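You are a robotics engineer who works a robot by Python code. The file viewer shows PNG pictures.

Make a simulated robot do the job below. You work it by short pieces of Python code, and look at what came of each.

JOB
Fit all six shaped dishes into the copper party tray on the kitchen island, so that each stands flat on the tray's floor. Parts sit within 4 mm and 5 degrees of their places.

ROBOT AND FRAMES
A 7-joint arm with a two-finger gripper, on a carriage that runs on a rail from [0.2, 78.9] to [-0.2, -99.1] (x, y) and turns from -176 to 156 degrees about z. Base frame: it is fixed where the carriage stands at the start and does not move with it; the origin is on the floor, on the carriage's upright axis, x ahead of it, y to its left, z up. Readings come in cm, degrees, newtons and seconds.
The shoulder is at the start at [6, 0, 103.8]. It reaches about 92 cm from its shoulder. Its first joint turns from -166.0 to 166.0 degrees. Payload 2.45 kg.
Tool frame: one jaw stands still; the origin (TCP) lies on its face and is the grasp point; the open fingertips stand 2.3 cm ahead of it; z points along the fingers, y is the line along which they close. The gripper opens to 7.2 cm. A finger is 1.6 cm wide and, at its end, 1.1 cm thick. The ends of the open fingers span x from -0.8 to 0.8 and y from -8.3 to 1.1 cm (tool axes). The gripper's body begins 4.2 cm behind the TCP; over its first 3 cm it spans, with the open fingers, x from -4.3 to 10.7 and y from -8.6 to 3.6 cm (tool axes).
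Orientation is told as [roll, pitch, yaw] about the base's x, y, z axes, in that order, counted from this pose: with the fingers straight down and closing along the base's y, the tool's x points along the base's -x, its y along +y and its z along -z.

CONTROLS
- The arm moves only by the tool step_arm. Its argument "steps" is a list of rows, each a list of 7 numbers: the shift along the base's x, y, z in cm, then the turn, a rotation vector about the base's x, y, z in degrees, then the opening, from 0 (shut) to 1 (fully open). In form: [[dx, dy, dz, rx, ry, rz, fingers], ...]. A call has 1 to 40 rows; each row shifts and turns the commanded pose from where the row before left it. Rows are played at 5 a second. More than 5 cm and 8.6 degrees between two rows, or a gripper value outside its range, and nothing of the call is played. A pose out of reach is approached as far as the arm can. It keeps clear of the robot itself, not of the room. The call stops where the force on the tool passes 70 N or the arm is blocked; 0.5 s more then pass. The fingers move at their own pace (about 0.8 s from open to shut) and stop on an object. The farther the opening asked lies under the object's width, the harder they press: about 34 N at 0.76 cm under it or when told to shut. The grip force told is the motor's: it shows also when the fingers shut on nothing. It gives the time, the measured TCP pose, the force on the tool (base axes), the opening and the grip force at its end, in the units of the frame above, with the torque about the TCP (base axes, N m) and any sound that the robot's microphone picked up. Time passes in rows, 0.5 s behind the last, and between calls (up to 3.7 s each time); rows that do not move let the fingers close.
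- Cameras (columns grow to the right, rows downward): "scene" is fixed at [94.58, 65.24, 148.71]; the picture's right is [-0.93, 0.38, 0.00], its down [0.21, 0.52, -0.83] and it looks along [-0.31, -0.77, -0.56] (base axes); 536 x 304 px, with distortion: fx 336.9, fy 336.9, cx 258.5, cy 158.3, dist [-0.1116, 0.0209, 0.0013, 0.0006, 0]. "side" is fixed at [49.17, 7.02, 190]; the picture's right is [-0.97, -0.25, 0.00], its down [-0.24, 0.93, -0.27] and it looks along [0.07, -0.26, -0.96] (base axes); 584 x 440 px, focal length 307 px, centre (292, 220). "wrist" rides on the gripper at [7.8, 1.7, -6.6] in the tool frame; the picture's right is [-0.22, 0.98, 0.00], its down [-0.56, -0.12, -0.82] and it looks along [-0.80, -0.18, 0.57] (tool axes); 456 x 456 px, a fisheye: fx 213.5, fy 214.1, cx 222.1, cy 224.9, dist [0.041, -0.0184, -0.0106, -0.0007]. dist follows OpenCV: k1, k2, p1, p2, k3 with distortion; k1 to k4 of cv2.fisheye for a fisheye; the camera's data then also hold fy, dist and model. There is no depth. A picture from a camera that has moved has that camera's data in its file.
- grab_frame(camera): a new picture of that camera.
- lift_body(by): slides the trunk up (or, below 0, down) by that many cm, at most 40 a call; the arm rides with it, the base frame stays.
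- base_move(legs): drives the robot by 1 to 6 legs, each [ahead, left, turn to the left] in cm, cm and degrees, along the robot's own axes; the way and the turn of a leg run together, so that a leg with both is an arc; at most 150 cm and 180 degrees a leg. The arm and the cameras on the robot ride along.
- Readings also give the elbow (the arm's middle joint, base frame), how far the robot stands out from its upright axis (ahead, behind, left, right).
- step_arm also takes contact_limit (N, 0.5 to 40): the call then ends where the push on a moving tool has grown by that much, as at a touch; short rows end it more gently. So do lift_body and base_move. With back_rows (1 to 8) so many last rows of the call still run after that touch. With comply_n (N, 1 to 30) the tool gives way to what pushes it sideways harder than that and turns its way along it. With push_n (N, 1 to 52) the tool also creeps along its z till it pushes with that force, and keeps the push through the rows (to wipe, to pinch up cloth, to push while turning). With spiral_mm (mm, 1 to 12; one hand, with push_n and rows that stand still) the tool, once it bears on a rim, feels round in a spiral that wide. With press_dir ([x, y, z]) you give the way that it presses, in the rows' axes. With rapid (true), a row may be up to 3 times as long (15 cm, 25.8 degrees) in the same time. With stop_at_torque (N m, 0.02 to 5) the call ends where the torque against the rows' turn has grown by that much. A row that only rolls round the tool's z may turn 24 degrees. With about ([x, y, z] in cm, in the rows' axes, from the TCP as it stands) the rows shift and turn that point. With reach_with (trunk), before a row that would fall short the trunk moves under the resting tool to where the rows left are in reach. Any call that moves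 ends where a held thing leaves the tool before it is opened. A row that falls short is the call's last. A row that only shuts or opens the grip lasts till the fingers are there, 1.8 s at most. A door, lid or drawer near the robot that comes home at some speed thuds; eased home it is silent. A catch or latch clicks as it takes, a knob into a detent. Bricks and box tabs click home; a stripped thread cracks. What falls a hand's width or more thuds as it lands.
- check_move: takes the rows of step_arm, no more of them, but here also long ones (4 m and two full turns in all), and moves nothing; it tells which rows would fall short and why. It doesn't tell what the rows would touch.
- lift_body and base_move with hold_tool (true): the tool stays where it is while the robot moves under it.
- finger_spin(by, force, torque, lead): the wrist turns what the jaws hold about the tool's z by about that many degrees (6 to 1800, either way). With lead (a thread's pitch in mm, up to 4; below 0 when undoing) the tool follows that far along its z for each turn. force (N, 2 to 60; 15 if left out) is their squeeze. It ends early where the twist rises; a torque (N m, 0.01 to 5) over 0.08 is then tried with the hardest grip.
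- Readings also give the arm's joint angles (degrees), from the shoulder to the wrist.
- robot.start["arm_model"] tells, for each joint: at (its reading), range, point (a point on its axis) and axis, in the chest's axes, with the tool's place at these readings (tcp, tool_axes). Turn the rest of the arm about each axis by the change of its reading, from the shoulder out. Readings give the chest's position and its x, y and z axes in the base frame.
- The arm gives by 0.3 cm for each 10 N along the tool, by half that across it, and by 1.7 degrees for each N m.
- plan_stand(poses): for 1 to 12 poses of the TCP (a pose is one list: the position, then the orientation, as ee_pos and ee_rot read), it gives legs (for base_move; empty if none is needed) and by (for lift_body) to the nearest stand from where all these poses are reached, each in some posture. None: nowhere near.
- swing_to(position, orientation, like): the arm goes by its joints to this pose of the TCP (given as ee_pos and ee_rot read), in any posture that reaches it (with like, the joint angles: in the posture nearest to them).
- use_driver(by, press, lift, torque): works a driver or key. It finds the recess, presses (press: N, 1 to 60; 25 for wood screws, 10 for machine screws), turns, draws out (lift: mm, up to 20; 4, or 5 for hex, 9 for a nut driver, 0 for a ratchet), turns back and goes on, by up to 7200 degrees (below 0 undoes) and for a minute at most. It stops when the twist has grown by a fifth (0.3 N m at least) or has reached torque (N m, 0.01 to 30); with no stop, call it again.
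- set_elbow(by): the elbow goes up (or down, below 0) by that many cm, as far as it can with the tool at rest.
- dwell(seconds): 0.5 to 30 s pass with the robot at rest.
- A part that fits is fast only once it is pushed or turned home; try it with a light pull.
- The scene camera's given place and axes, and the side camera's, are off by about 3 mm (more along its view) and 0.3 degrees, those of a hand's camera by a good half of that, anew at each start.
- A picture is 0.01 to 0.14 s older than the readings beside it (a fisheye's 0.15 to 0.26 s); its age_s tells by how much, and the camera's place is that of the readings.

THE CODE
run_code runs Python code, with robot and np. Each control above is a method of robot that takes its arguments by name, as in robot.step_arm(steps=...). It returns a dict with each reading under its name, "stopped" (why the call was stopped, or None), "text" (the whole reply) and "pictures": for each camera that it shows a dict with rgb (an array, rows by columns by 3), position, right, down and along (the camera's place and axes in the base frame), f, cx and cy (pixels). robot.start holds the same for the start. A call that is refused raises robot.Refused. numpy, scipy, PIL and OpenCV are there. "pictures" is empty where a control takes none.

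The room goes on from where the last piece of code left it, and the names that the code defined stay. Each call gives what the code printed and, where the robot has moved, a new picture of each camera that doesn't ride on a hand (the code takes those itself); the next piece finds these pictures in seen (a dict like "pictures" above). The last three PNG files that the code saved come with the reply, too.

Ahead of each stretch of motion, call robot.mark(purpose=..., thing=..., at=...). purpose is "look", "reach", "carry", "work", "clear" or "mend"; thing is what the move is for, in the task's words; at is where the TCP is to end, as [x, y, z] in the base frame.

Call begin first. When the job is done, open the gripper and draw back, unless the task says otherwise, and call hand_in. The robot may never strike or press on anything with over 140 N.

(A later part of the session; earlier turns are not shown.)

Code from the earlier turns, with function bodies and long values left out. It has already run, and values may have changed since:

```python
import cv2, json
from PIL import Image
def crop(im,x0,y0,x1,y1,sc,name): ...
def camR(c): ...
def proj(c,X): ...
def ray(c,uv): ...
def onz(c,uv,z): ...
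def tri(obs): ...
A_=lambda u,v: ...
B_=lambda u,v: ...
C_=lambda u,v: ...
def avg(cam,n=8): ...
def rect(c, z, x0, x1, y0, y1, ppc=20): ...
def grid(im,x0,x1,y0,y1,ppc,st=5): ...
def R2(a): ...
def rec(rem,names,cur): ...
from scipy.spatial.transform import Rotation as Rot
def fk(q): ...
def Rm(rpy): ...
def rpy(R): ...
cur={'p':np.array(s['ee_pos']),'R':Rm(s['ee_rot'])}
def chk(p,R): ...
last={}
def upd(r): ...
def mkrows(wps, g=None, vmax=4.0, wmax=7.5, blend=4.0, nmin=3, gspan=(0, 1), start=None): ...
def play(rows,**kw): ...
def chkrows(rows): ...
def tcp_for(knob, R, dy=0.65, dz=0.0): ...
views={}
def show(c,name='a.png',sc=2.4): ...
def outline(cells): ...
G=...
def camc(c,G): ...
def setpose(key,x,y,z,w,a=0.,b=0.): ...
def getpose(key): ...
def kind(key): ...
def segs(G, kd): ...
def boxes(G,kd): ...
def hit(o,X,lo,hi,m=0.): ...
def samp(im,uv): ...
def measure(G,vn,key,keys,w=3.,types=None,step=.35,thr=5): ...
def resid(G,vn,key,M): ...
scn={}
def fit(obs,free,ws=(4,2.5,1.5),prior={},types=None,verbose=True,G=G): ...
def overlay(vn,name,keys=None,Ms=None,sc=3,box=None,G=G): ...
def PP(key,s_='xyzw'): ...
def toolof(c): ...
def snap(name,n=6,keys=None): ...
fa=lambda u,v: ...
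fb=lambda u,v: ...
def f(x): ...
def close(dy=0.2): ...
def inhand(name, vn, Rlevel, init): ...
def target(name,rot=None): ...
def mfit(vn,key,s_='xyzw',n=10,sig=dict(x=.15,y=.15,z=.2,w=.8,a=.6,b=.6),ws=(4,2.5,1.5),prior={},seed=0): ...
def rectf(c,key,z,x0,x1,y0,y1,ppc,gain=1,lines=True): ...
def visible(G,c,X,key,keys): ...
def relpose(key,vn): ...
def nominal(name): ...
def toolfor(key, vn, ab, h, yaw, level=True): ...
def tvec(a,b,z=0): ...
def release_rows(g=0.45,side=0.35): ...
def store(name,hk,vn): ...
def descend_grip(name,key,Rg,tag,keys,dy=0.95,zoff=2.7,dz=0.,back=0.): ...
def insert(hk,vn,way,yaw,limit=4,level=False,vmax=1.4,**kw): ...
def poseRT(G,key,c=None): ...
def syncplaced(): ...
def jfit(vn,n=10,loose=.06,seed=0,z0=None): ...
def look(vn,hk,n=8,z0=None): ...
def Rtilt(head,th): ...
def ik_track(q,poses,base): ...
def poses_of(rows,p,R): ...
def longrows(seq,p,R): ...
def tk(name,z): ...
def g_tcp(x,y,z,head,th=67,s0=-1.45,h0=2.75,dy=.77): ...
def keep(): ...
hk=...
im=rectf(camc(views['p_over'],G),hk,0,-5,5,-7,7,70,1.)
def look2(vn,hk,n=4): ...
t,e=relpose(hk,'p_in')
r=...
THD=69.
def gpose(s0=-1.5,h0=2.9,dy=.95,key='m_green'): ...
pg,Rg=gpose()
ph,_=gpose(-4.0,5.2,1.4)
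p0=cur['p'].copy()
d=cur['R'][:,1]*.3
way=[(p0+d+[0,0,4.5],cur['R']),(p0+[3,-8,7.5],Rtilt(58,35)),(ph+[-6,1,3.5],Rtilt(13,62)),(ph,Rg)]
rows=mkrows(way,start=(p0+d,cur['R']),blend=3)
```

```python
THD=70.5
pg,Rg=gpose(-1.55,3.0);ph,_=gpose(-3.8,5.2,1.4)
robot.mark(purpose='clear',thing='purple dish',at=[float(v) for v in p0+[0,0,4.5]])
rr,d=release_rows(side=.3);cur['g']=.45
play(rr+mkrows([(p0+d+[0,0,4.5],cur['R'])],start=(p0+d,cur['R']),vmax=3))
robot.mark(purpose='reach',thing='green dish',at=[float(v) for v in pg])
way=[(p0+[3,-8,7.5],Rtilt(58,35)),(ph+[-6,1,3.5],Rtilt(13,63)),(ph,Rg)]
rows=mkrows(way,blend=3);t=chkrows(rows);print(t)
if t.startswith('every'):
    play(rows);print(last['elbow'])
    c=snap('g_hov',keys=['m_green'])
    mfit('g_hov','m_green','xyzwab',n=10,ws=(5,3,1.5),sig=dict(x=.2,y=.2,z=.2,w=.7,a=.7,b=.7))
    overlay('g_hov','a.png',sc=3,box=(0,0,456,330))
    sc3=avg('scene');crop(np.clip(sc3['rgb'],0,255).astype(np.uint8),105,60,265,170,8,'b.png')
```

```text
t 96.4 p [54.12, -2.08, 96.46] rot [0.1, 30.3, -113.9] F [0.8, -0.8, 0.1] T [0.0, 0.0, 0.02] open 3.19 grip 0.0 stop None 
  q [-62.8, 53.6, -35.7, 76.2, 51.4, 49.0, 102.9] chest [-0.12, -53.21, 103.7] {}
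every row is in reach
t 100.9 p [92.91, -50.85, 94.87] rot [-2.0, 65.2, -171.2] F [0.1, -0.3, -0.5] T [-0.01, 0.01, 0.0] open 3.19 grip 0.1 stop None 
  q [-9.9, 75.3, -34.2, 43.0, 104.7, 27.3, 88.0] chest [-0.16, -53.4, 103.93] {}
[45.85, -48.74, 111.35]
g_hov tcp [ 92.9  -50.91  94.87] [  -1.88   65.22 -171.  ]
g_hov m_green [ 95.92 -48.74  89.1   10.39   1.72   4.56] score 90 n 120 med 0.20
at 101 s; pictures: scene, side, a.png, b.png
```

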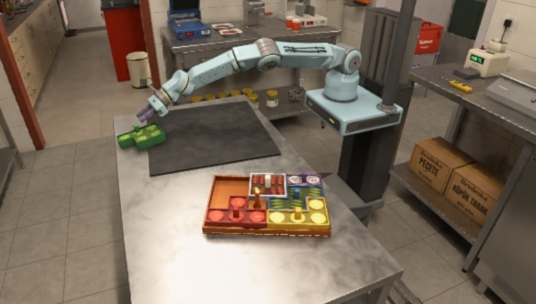

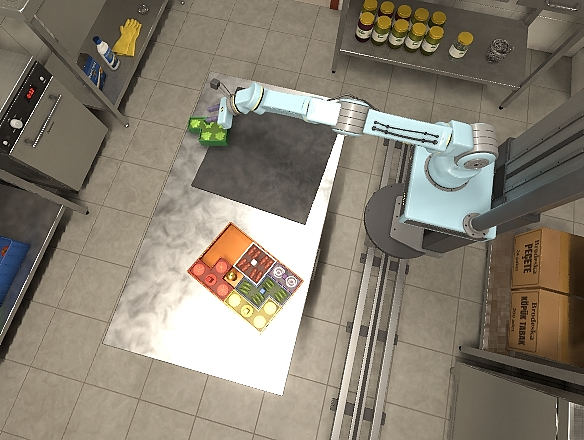

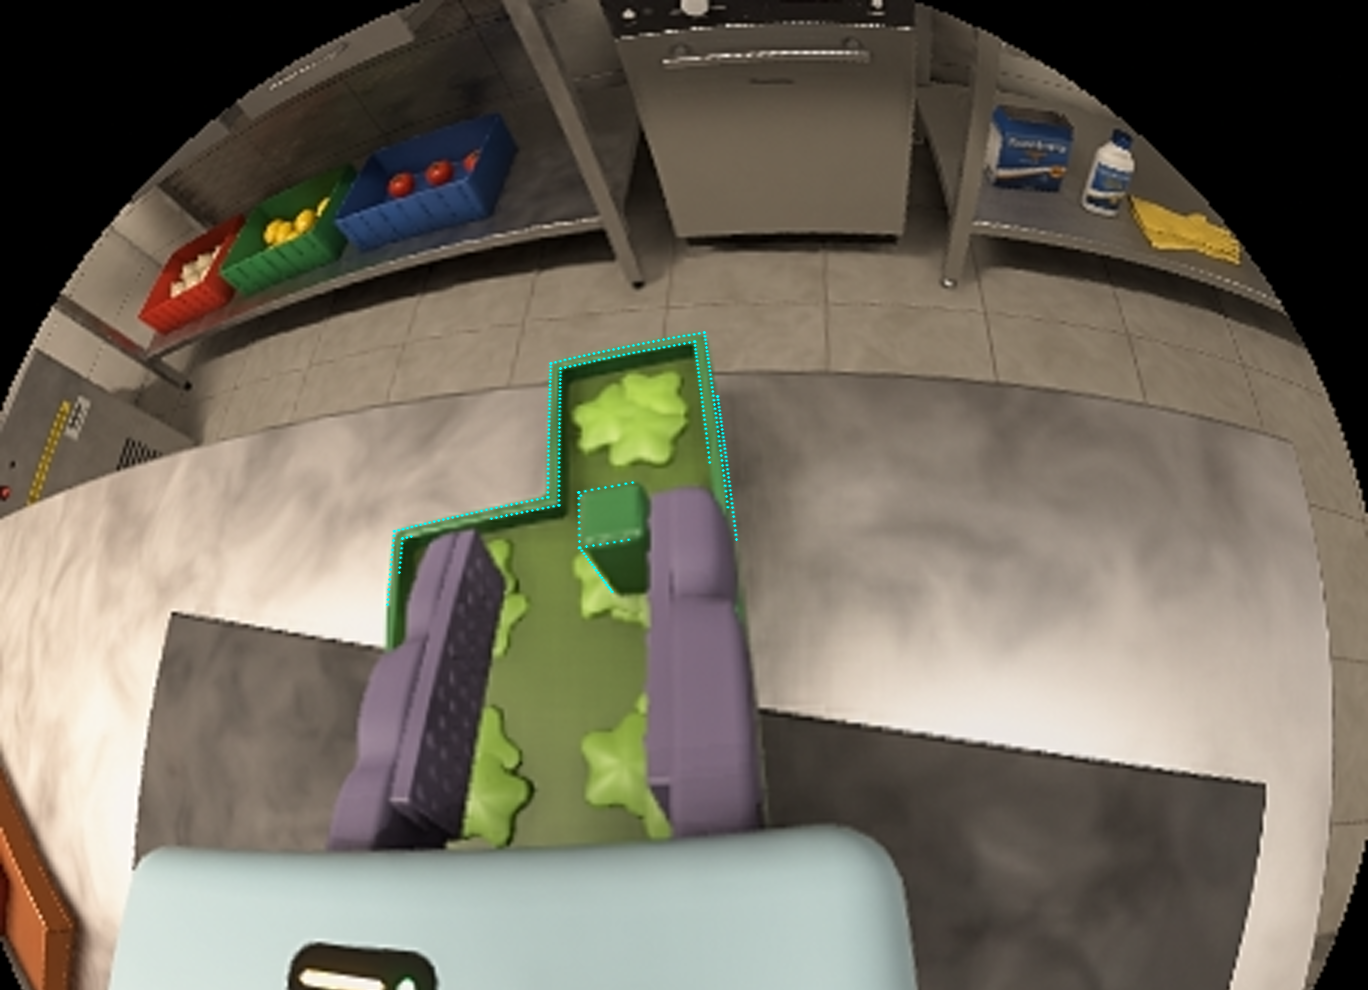

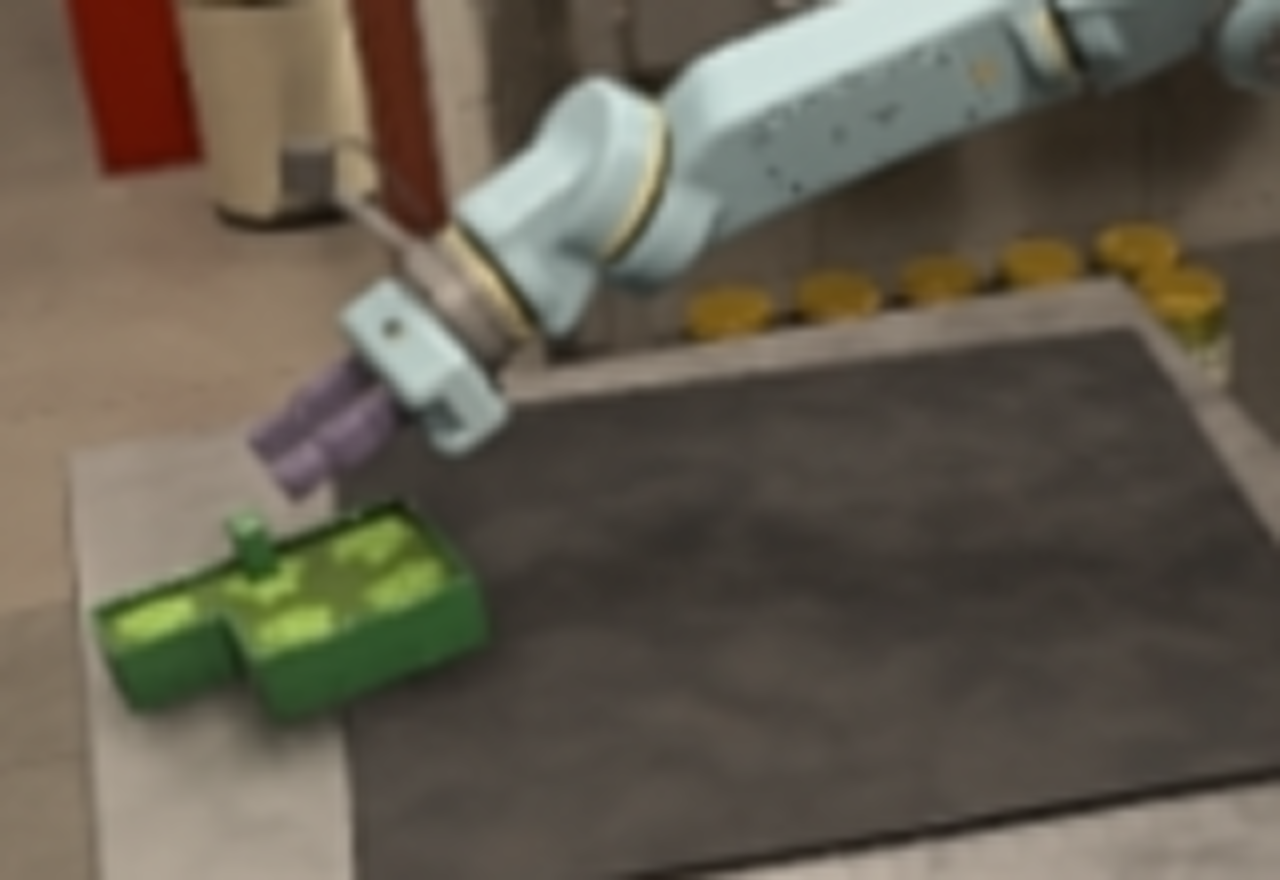

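```python
G['m_green.a']=1.45;G['m_green.b']=5.1
mfit('g_hov','m_green','xyzw',n=6,ws=(3,2,1.5),sig=dict(x=.1,y=.1,z=.1,w=.4))
pg,Rg=gpose(-1.55,3.0,1.0);pm,_=gpose(-2.3,3.7,1.3);print(pg,np.linalg.norm(pg-Rg[:,2]*18.16-[5.9,-53.3,103.8]))
rows=mkrows([(pm,Rg),(pg,Rg)],vmax=1.2,blend=.5);t=chkrows(rows);print(t)
if t.startswith('every'):
    play(rows,contact_limit=3)
    c=snap('g_low',keys=['m_green'])
    mfit('g_low','m_green','xyzw',n=8,ws=(4,2,1.5),sig=dict(x=.15,y=.15,z=.15,w=.4))
    R,T=poseRT(G,'m_green');print('tcp in dish frame',(c['tp']-T)@R,Rot.from_matrix(R.T@c['tR']@Rtilt(0,THD).T).as_rotvec(degrees=True))
    overlay('g_low','a.png',sc=3,box=(0,0,456,330))
    sc3=avg('scene');crop(np.clip(sc3['rgb'],0,255).astype(np.uint8),105,80,225,160,10,'b.png')
```

```text
g_hov m_green [ 95.92 -48.77  89.18  10.58   1.45   5.1 ] score 86 n 120 med 0.24
[ 94.86 -50.06  92.28] 72.86137660749988
every row is in reach
t 103.6 p [94.86, -50.06, 92.29] rot [-3.0, 65.5, -172.5] F [-0.6, 0.7, -1.2] T [0.01, 0.03, 0.03] open 3.19 grip 0.0 stop None 
  q [-7.4, 83.9, -38.0, 26.6, 92.8, 24.3, 108.7] chest [-0.16, -53.41, 103.93] {}
g_low tcp [ 94.84 -50.03  92.29] [  -2.77   65.5  -172.31]
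g_low m_green [ 95.86 -48.81  89.34  10.52   1.45   5.1 ] score 83 n 115 med 0.20
tcp in dish frame [-1.48 -0.94  2.85] [-0.28 -0.13 -0.2 ]
at 104 s; pictures: scene, side, a.png, b.png
```

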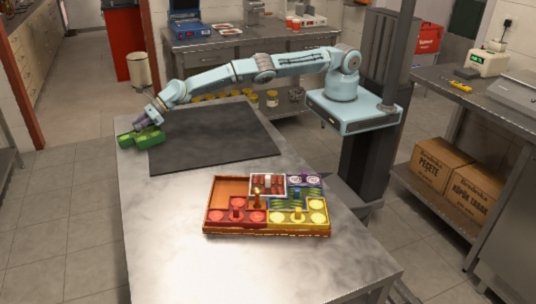

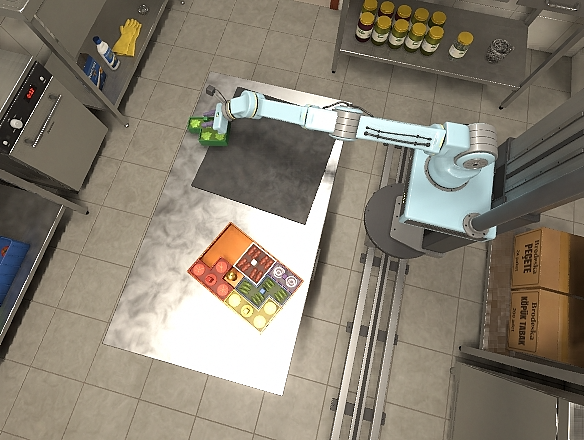

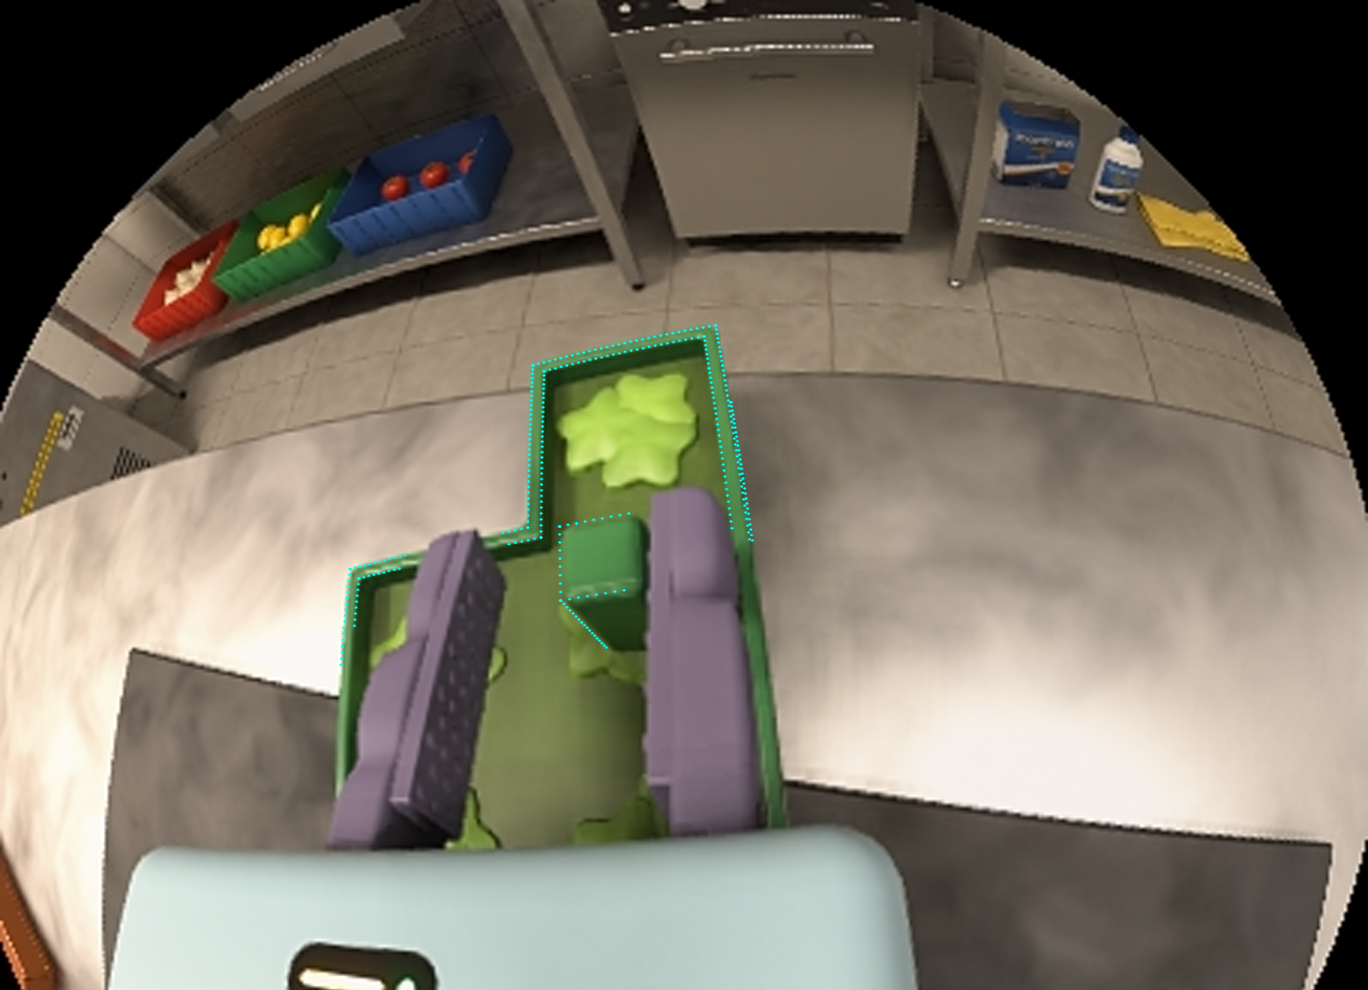

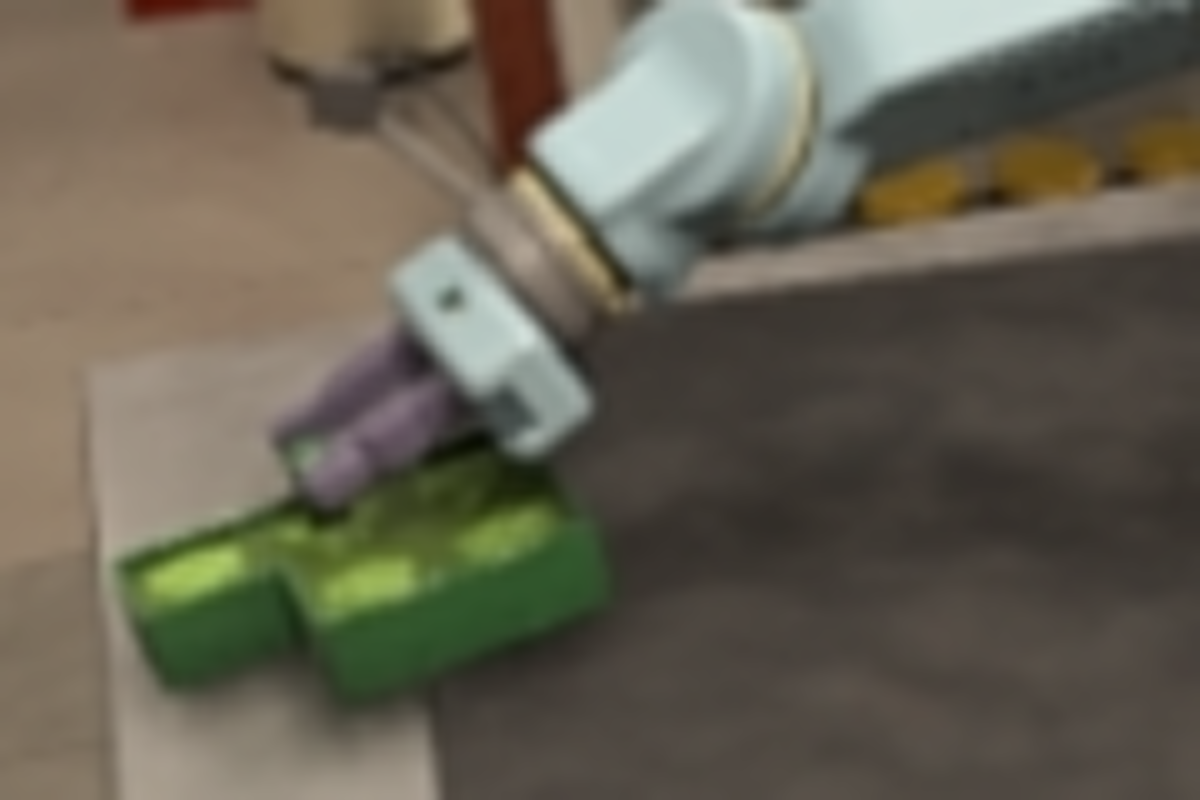

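```python
r=close(0.14)
c=snap('g_grip');Rl=Rtilt(10.5,THD);hk=inhand('green','g_grip',Rl,'m_green');scn['g_grip']=[hk]
print(getpose(hk))
mfit('g_grip',hk,'xyzw',n=6,ws=(4,2,1.5),sig=dict(x=.1,y=.1,z=.1,w=.4))
hg0=getpose(hk).copy()
if 1.2<r['opening']<1.7:
    ng=nominal('green');fin,Rf=toolfor(hk,'g_grip',ng,0,90,True);print(fin,rpy(Rf))
    robot.mark(purpose='carry',thing='green dish',at=[float(v) for v in fin])
    p0=cur['p'].copy()
    rows=mkrows([(p0+[-.3,0,1.8],Rot.from_matrix([cur['R'],Rl]).mean().as_matrix()),(p0+[-5,1,4],Rl)],vmax=1.8,blend=1);t=chkrows(rows);print(t)
    play(rows)
    c=snap('g_up',keys=[hk])
    mfit('g_up',hk,'xyzwab',n=10,ws=(4,2,1.5),sig=dict(x=.1,y=.1,z=.1,w=.4,a=1,b=1))
    H=dict(G);fit([('g_grip',hk)],PP(hk,'xyzwab'),ws=(4,2,1.5),G=H)
    overlay('g_up','a.png',sc=3,box=(0,0,456,330))
    a,b=[np.clip(views[v]['rgb'],0,255).astype(np.uint8)[100:290,100:280] for v in('g_grip','g_up')]
    Image.fromarray(cv2.resize(np.hstack([a,b]),None,fx=4,fy=4,interpolation=cv2.INTER_CUBIC)).save('b.png')
```

```text
t 104.5 p [94.88, -49.88, 92.26] rot [-2.9, 65.3, -172.5] F [0.8, 1.0, 0.2] T [-0.08, 0.0, 0.0] open 1.6 grip 34.0 stop None 
  q [-7.4, 84.2, -38.3, 26.2, 92.3, 24.2, 109.6] chest [-0.15, -53.4, 103.93] {}
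g_grip tcp [ 94.91 -49.96  92.21] [  -2.64   65.46 -172.19]
[ 1.2   1.15 -2.78 10.71  0.33  0.09]
g_grip h_green [ 1.23  1.04 -2.9  10.63  0.33  0.09] score 112 n 148 med 0.20
[77.13 -7.47 92.12] [   0.99   70.59 -113.52]
every row is in reach
t 106.5 p [89.99, -48.94, 96.23] rot [-1.3, 70.3, -170.3] F [0.1, 0.1, -1.6] T [-0.08, 0.02, -0.02] open 1.6 grip 33.9 stop None 
  q [-16.2, 69.2, -36.1, 60.0, 131.3, 33.5, 58.3] chest [-0.11, -53.37, 103.69] {}
g_up tcp [ 89.96 -48.99  96.25] [  -0.72   70.33 -169.87]
g_up h_green [ 1.26  1.05 -2.99 10.68  0.85 -0.27] score 114 n 149 med 0.18
h_green.x=1.265(0.021) h_green.y=1.046(0.011) h_green.z=-2.992(0.039) h_green.w=10.810(0.128) h_green.a=1.031(0.302) h_green.b=-0.233(0.192)
g_grip/h_green n149 med0.19
at 106 s; pictures: scene, side, a.png, b.png
```

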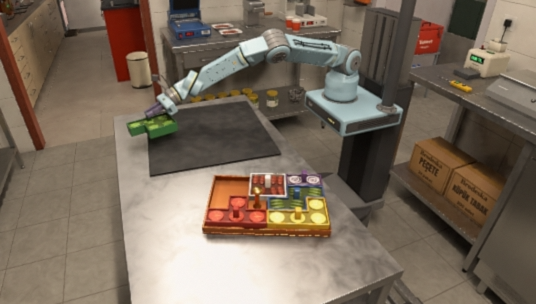

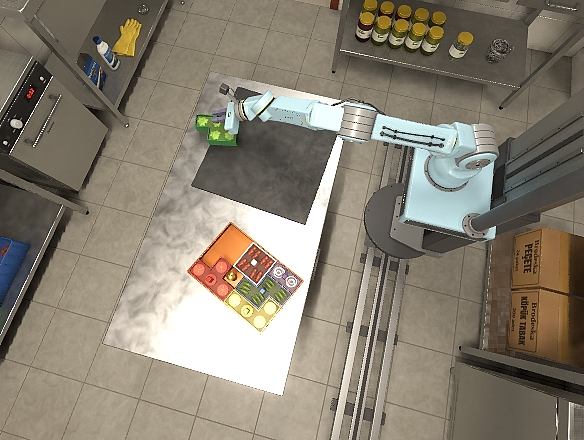

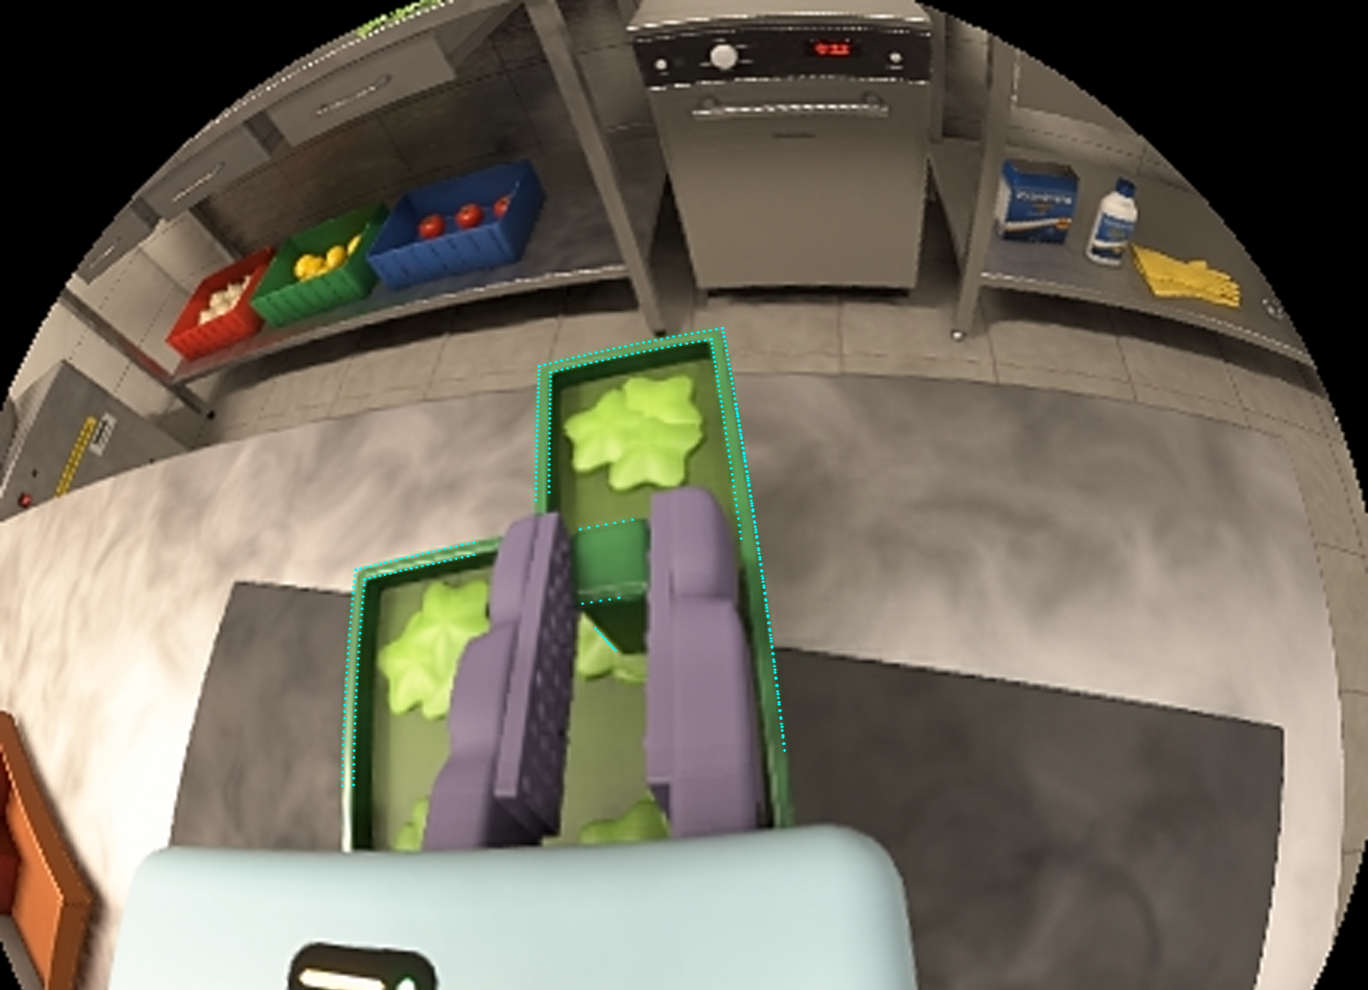

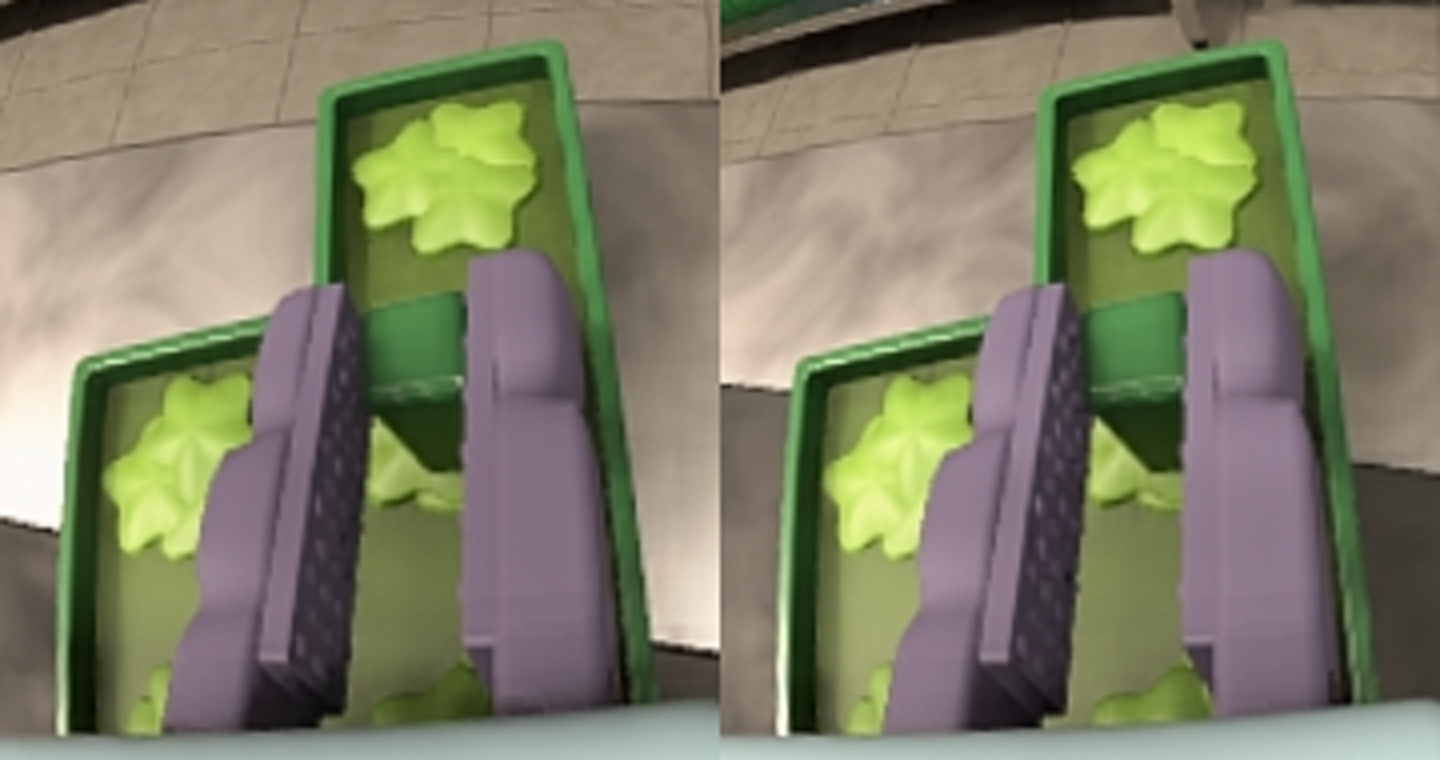

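```python
G[hk+'.a']=0.5;G[hk+'.b']=-0.1
fit([('g_up',hk)],PP(hk,'xyzw'),ws=(2,1.5))
fin,Rf=toolfor(hk,'g_up',ng,0,90,True);print(fin,rpy(Rf))
w1,_=toolfor(hk,'g_up',ng+[3,-10],5.8,90,True);w2,_=toolfor(hk,'g_up',ng+[.3,-.5],5.3,90,True);w3,_=toolfor(hk,'g_up',ng+[.05,-.15],3.9,90,True)
rows=mkrows([(cur['p']+[-3,4,1.3],Rtilt(17,THD)),(w1,Rtilt(60,THD)),(w2,Rf),(w3,Rf)],blend=2.5,vmax=3.2,wmax=6);t=chkrows(rows);print(len(rows),t)
if t.startswith('every'):
    play(rows)
    c=snap('g_over',keys=[hk,'tray']+syncplaced());jfit('g_over',8)
    H=dict(G);fit([('g_over',hk)],PP(hk,'xyzwab'),ws=(2,1.5),G=H)
    fit([('g_over',hk)],PP(hk,'xyzw'),ws=(2,1.5))
    t,e=relpose(hk,'g_over');print('held',t,e,'h=%.2f'%(t[2]-1.54),ng)
    overlay('g_over','a.png',sc=3,box=(0,0,456,330))
    Image.fromarray(rectf(camc(c,G),'tray',1.54,-8,20,-13,13,40,1.)).save('b.png')
```

```text
h_green.x=1.234(0.017) h_green.y=1.047(0.010) h_green.z=-2.934(0.020) h_green.w=10.561(0.102)
g_up/h_green n148 med0.19
[77.14 -7.46 92.16] [   1.49   70.39 -112.98]
18 every row is in reach
t 110.5 p [77.11, -7.57, 96.0] rot [0.4, 70.4, -114.2] F [-0.5, 0.0, -2.9] T [0.03, -0.02, -0.04] open 1.6 grip 33.4 stop None 
  q [-33.9, 74.2, -27.2, 43.3, 97.7, 55.6, 61.4] chest [-0.08, -53.37, 103.88] {}
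g_over tcp [77.1  -7.53 95.92] [   0.59   70.55 -114.09]
  score 424 [ 66.35   1.86  87.74 -24.08]
  score 420 [ 66.35   1.86  87.73 -24.08]
  score 420 [ 66.35   1.86  87.73 -24.08]
   t_yellow [-7.84  7.9  89.78] [-7.8  7.8]
   t_blue [-7.92  0.1  89.9 ] [-7.8  0. ]
   t_red [  7.72   7.79 179.98] [7.8 7.8]
   t_white [-0.07 -5.1  90.24] [ 0.  -5.2]
h_green.x=1.287(0.018) h_green.y=1.041(0.012) h_green.z=-3.012(0.034) h_green.w=10.880(0.119) h_green.a=1.168(0.267) h_green.b=-0.222(0.177)
g_over/h_green n149 med0.22
h_green.x=1.255(0.017) h_green.y=1.054(0.013) h_green.z=-2.960(0.020) h_green.w=10.637(0.115)
g_over/h_green n145 med0.26
held [12.87 -2.75  5.22] [ 0.3  -0.15 89.56] h=3.68 [13.  -2.6]
at 110 s; pictures: scene, side, a.png, b.png
```

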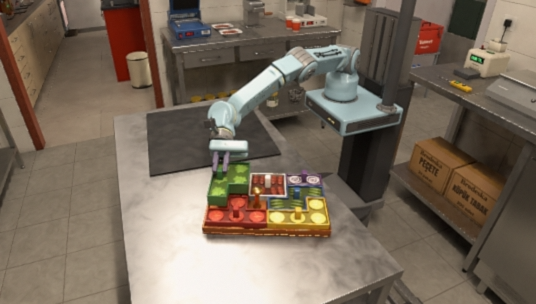

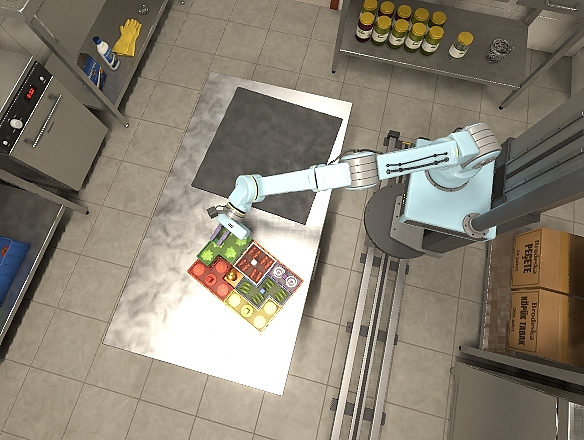

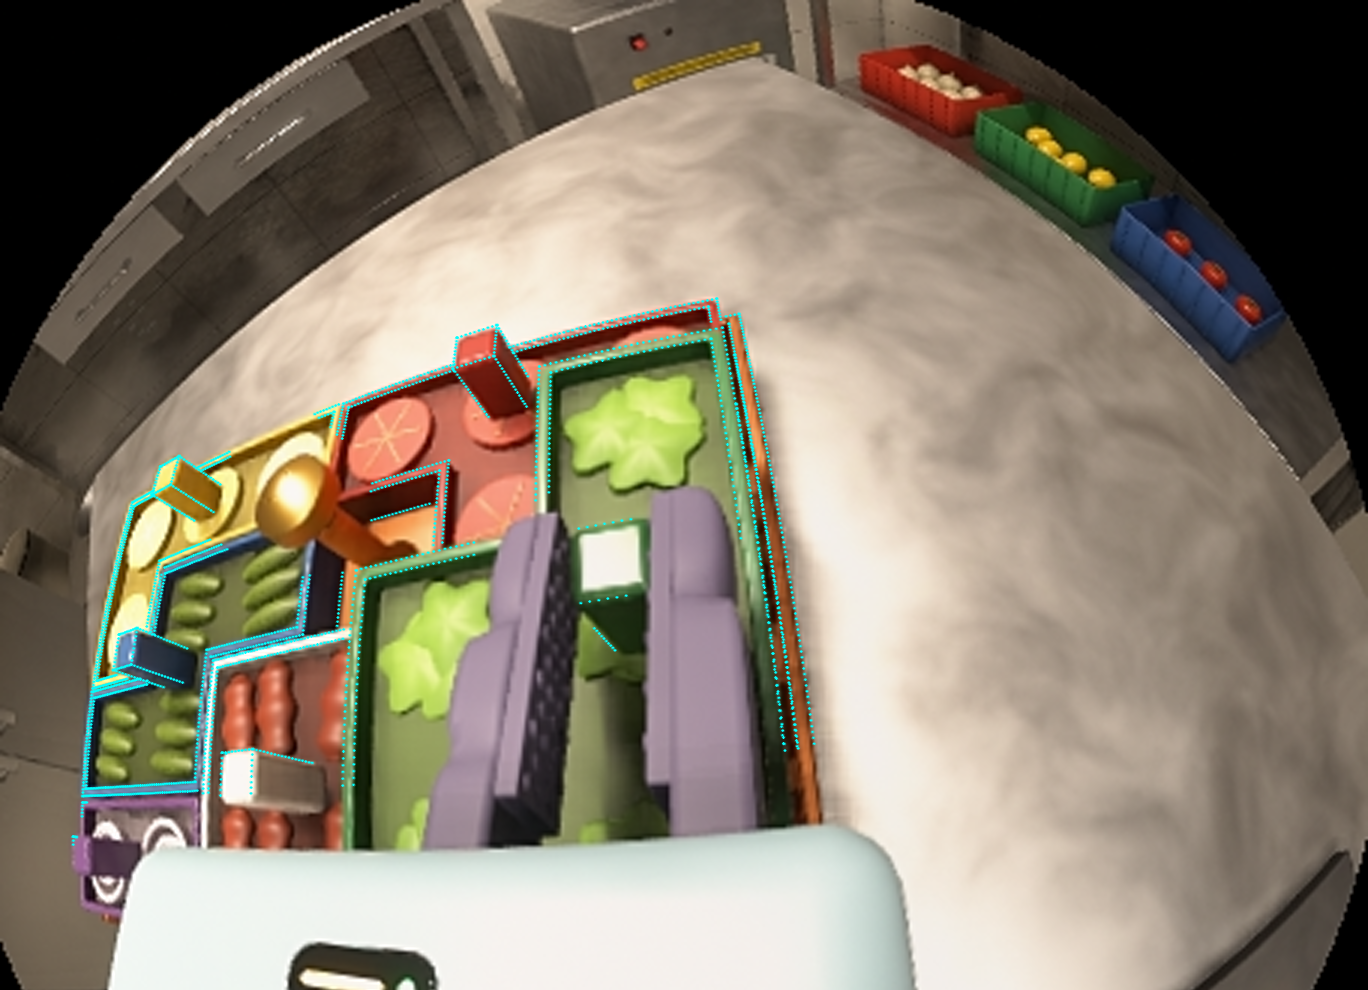

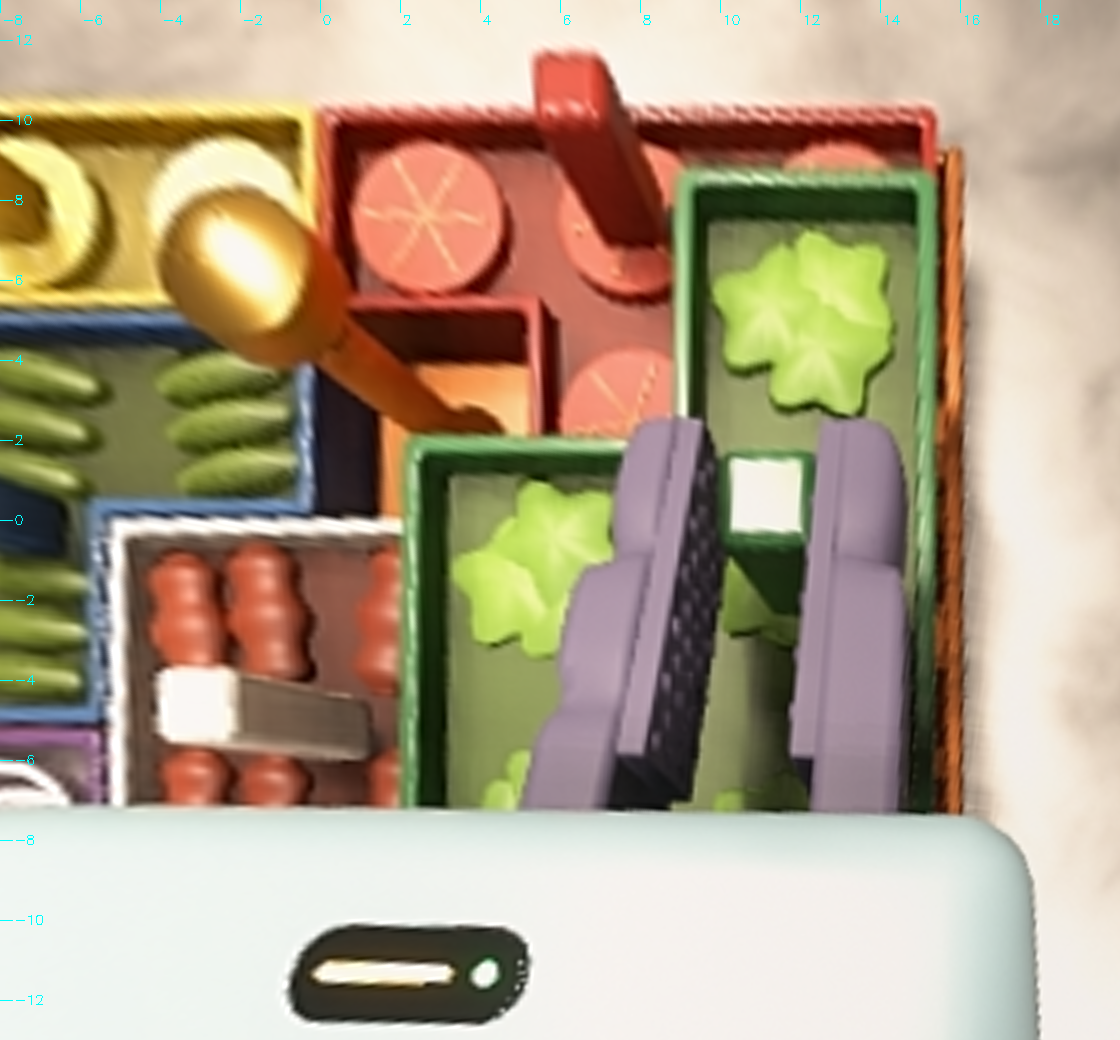

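```python
keep()
def look3(vn):
    c=snap(vn,keys=[hk,'tray']+syncplaced());jfit(vn,5)
    H=dict(G);fit([(vn,hk)],PP(hk,'xyzw'),ws=(2,1.5),G=H)
    t,e=relpose(hk,vn);print('held',t,e,'h=%.2f'%(t[2]-1.54),ng)
    overlay(vn,'a.png',sc=3,box=(0,0,456,330))
    Image.fromarray(rectf(camc(c,G),'tray',1.54,-8,20,-9,13,46,1.)).save('b.png');return c
r=insert(hk,'g_over',[([13.02,-2.7],3.5),([13.0,-2.66],2.35)],90,vmax=.8,level=True)
c=look3('g_in')
```

```text
t 111.8 p [77.23, -7.42, 94.7] rot [2.4, 70.4, -111.9] F [0.5, 0.9, -2.6] T [-0.02, -0.04, 0.02] open 1.6 grip 33.8 stop None 
  q [-33.5, 75.7, -26.7, 42.1, 97.9, 55.5, 60.2] chest [-0.08, -53.37, 103.88] {}
g_in tcp [77.11 -7.53 94.74] [   2.35   70.44 -111.79]
  score 499 [ 66.24   1.85  87.92 -23.96]
  score 498 [ 66.24   1.85  87.92 -23.96]
  score 487 [ 66.24   1.85  87.91 -23.96]
   t_yellow [-7.85  7.92 89.76] [-7.8  7.8]
   t_blue [-7.93  0.1  89.8 ] [-7.8  0. ]
   t_red [  7.72   7.78 179.87] [7.8 7.8]
   t_white [-0.1  -5.1  90.12] [ 0.  -5.2]
   t_purple [-10.52  -7.75  89.98] [-10.4  -7.8]
h_green.x=1.266(0.017) h_green.y=1.074(0.013) h_green.z=-2.975(0.020) h_green.w=10.588(0.115)
g_in/h_green n146 med0.27
held [12.97 -2.73  3.85] [-0.29 -0.05 90.09] h=2.31 [13.  -2.6]
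at 112 s; pictures: scene, side, a.png, b.png
```

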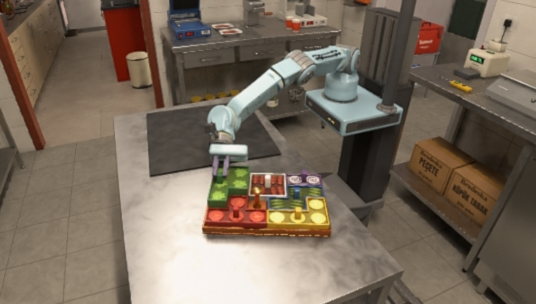

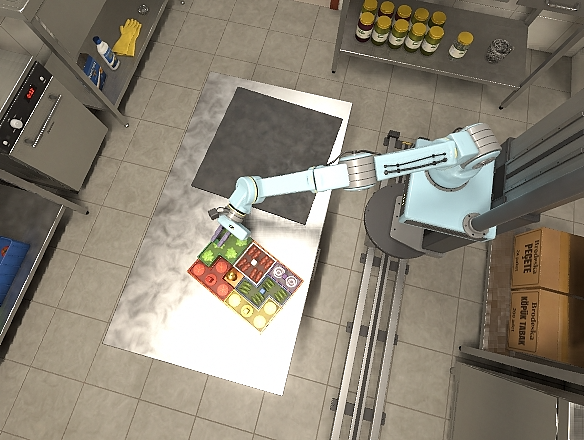

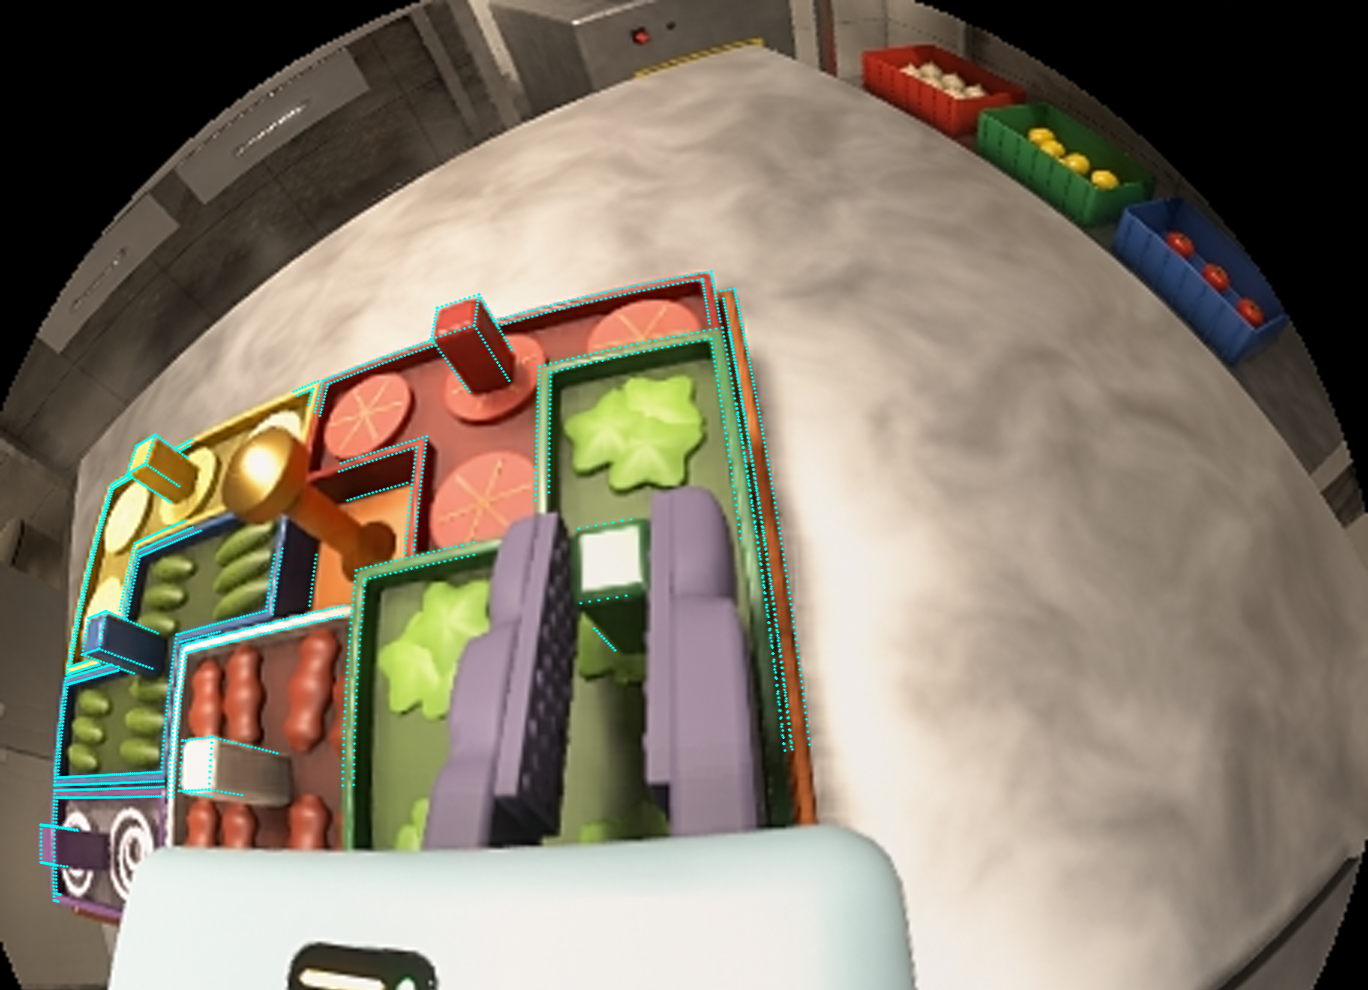

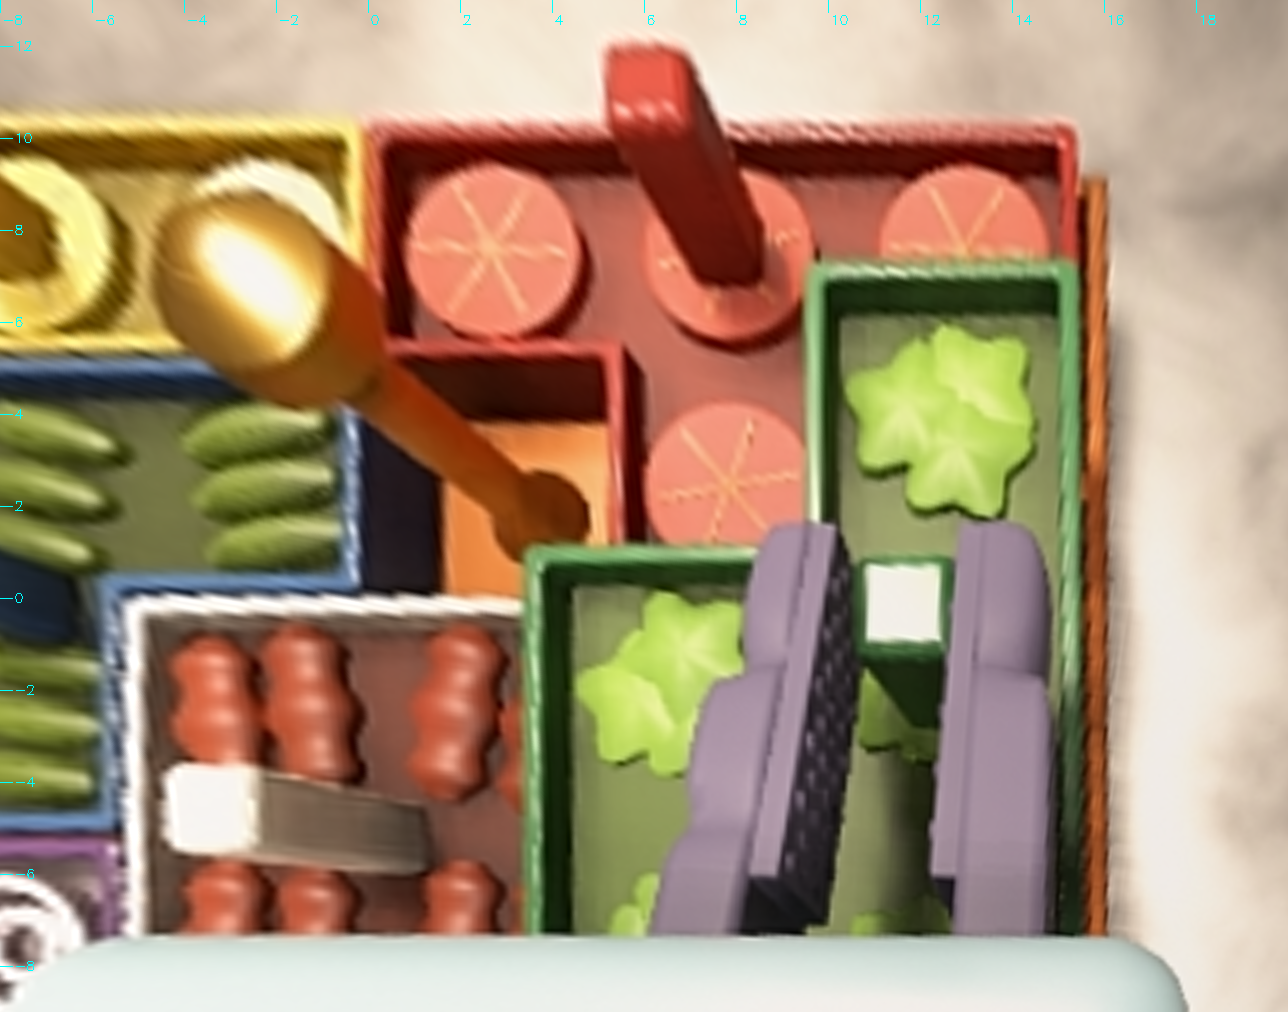

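```python
r=insert(hk,'g_in',[([12.96,-2.57],2.1),([12.96,-2.58],-.3)],90,vmax=1.0,limit=4.5,level=False)
c=look3('g_set')
H=dict(G);fit([('g_set',hk)],PP(hk,'xyzwab'),ws=(3,1.5),G=H)
```

```text
t 113.5 p [77.2, -7.45, 92.34] rot [1.2, 70.6, -113.1] F [0.1, 0.0, 0.4] T [0.18, 0.1, -0.03] open 1.6 grip 33.7 stop None 
  q [-32.8, 78.4, -25.5, 39.9, 98.8, 54.7, 59.4] chest [-0.09, -53.38, 103.89] {}
g_set tcp [77.31 -7.46 92.31] [   1.59   70.73 -112.76]
  score 515 [ 66.37   1.79  87.87 -24.34]
  score 511 [ 66.32   1.78  87.88 -24.55]
  score 468 [ 65.99   1.97  87.88 -24.31]
   t_yellow [-7.85  7.92 89.71] [-7.8  7.8]
   t_blue [-7.91  0.11 89.77] [-7.8  0. ]
   t_red [  7.73   7.77 179.93] [7.8 7.8]
   t_white [-0.03 -5.11 90.02] [ 0.  -5.2]
   t_purple [-10.51  -7.77  90.1 ] [-10.4  -7.8]
h_green.x=1.269(0.019) h_green.y=1.066(0.014) h_green.z=-2.972(0.021) h_green.w=10.584(0.128)
g_set/h_green n126 med0.23
held [13.   -2.48  1.48] [-0.03 -0.34 90.21] h=-0.06 [13.  -2.6]
h_green.x=1.282(0.019) h_green.y=1.041(0.013) h_green.z=-3.177(0.033) h_green.w=10.827(0.122) h_green.a=2.772(0.254) h_green.b=-1.583(0.251)
g_set/h_green n127 med0.25
at 113 s; pictures: scene, side, a.png, b.png
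```

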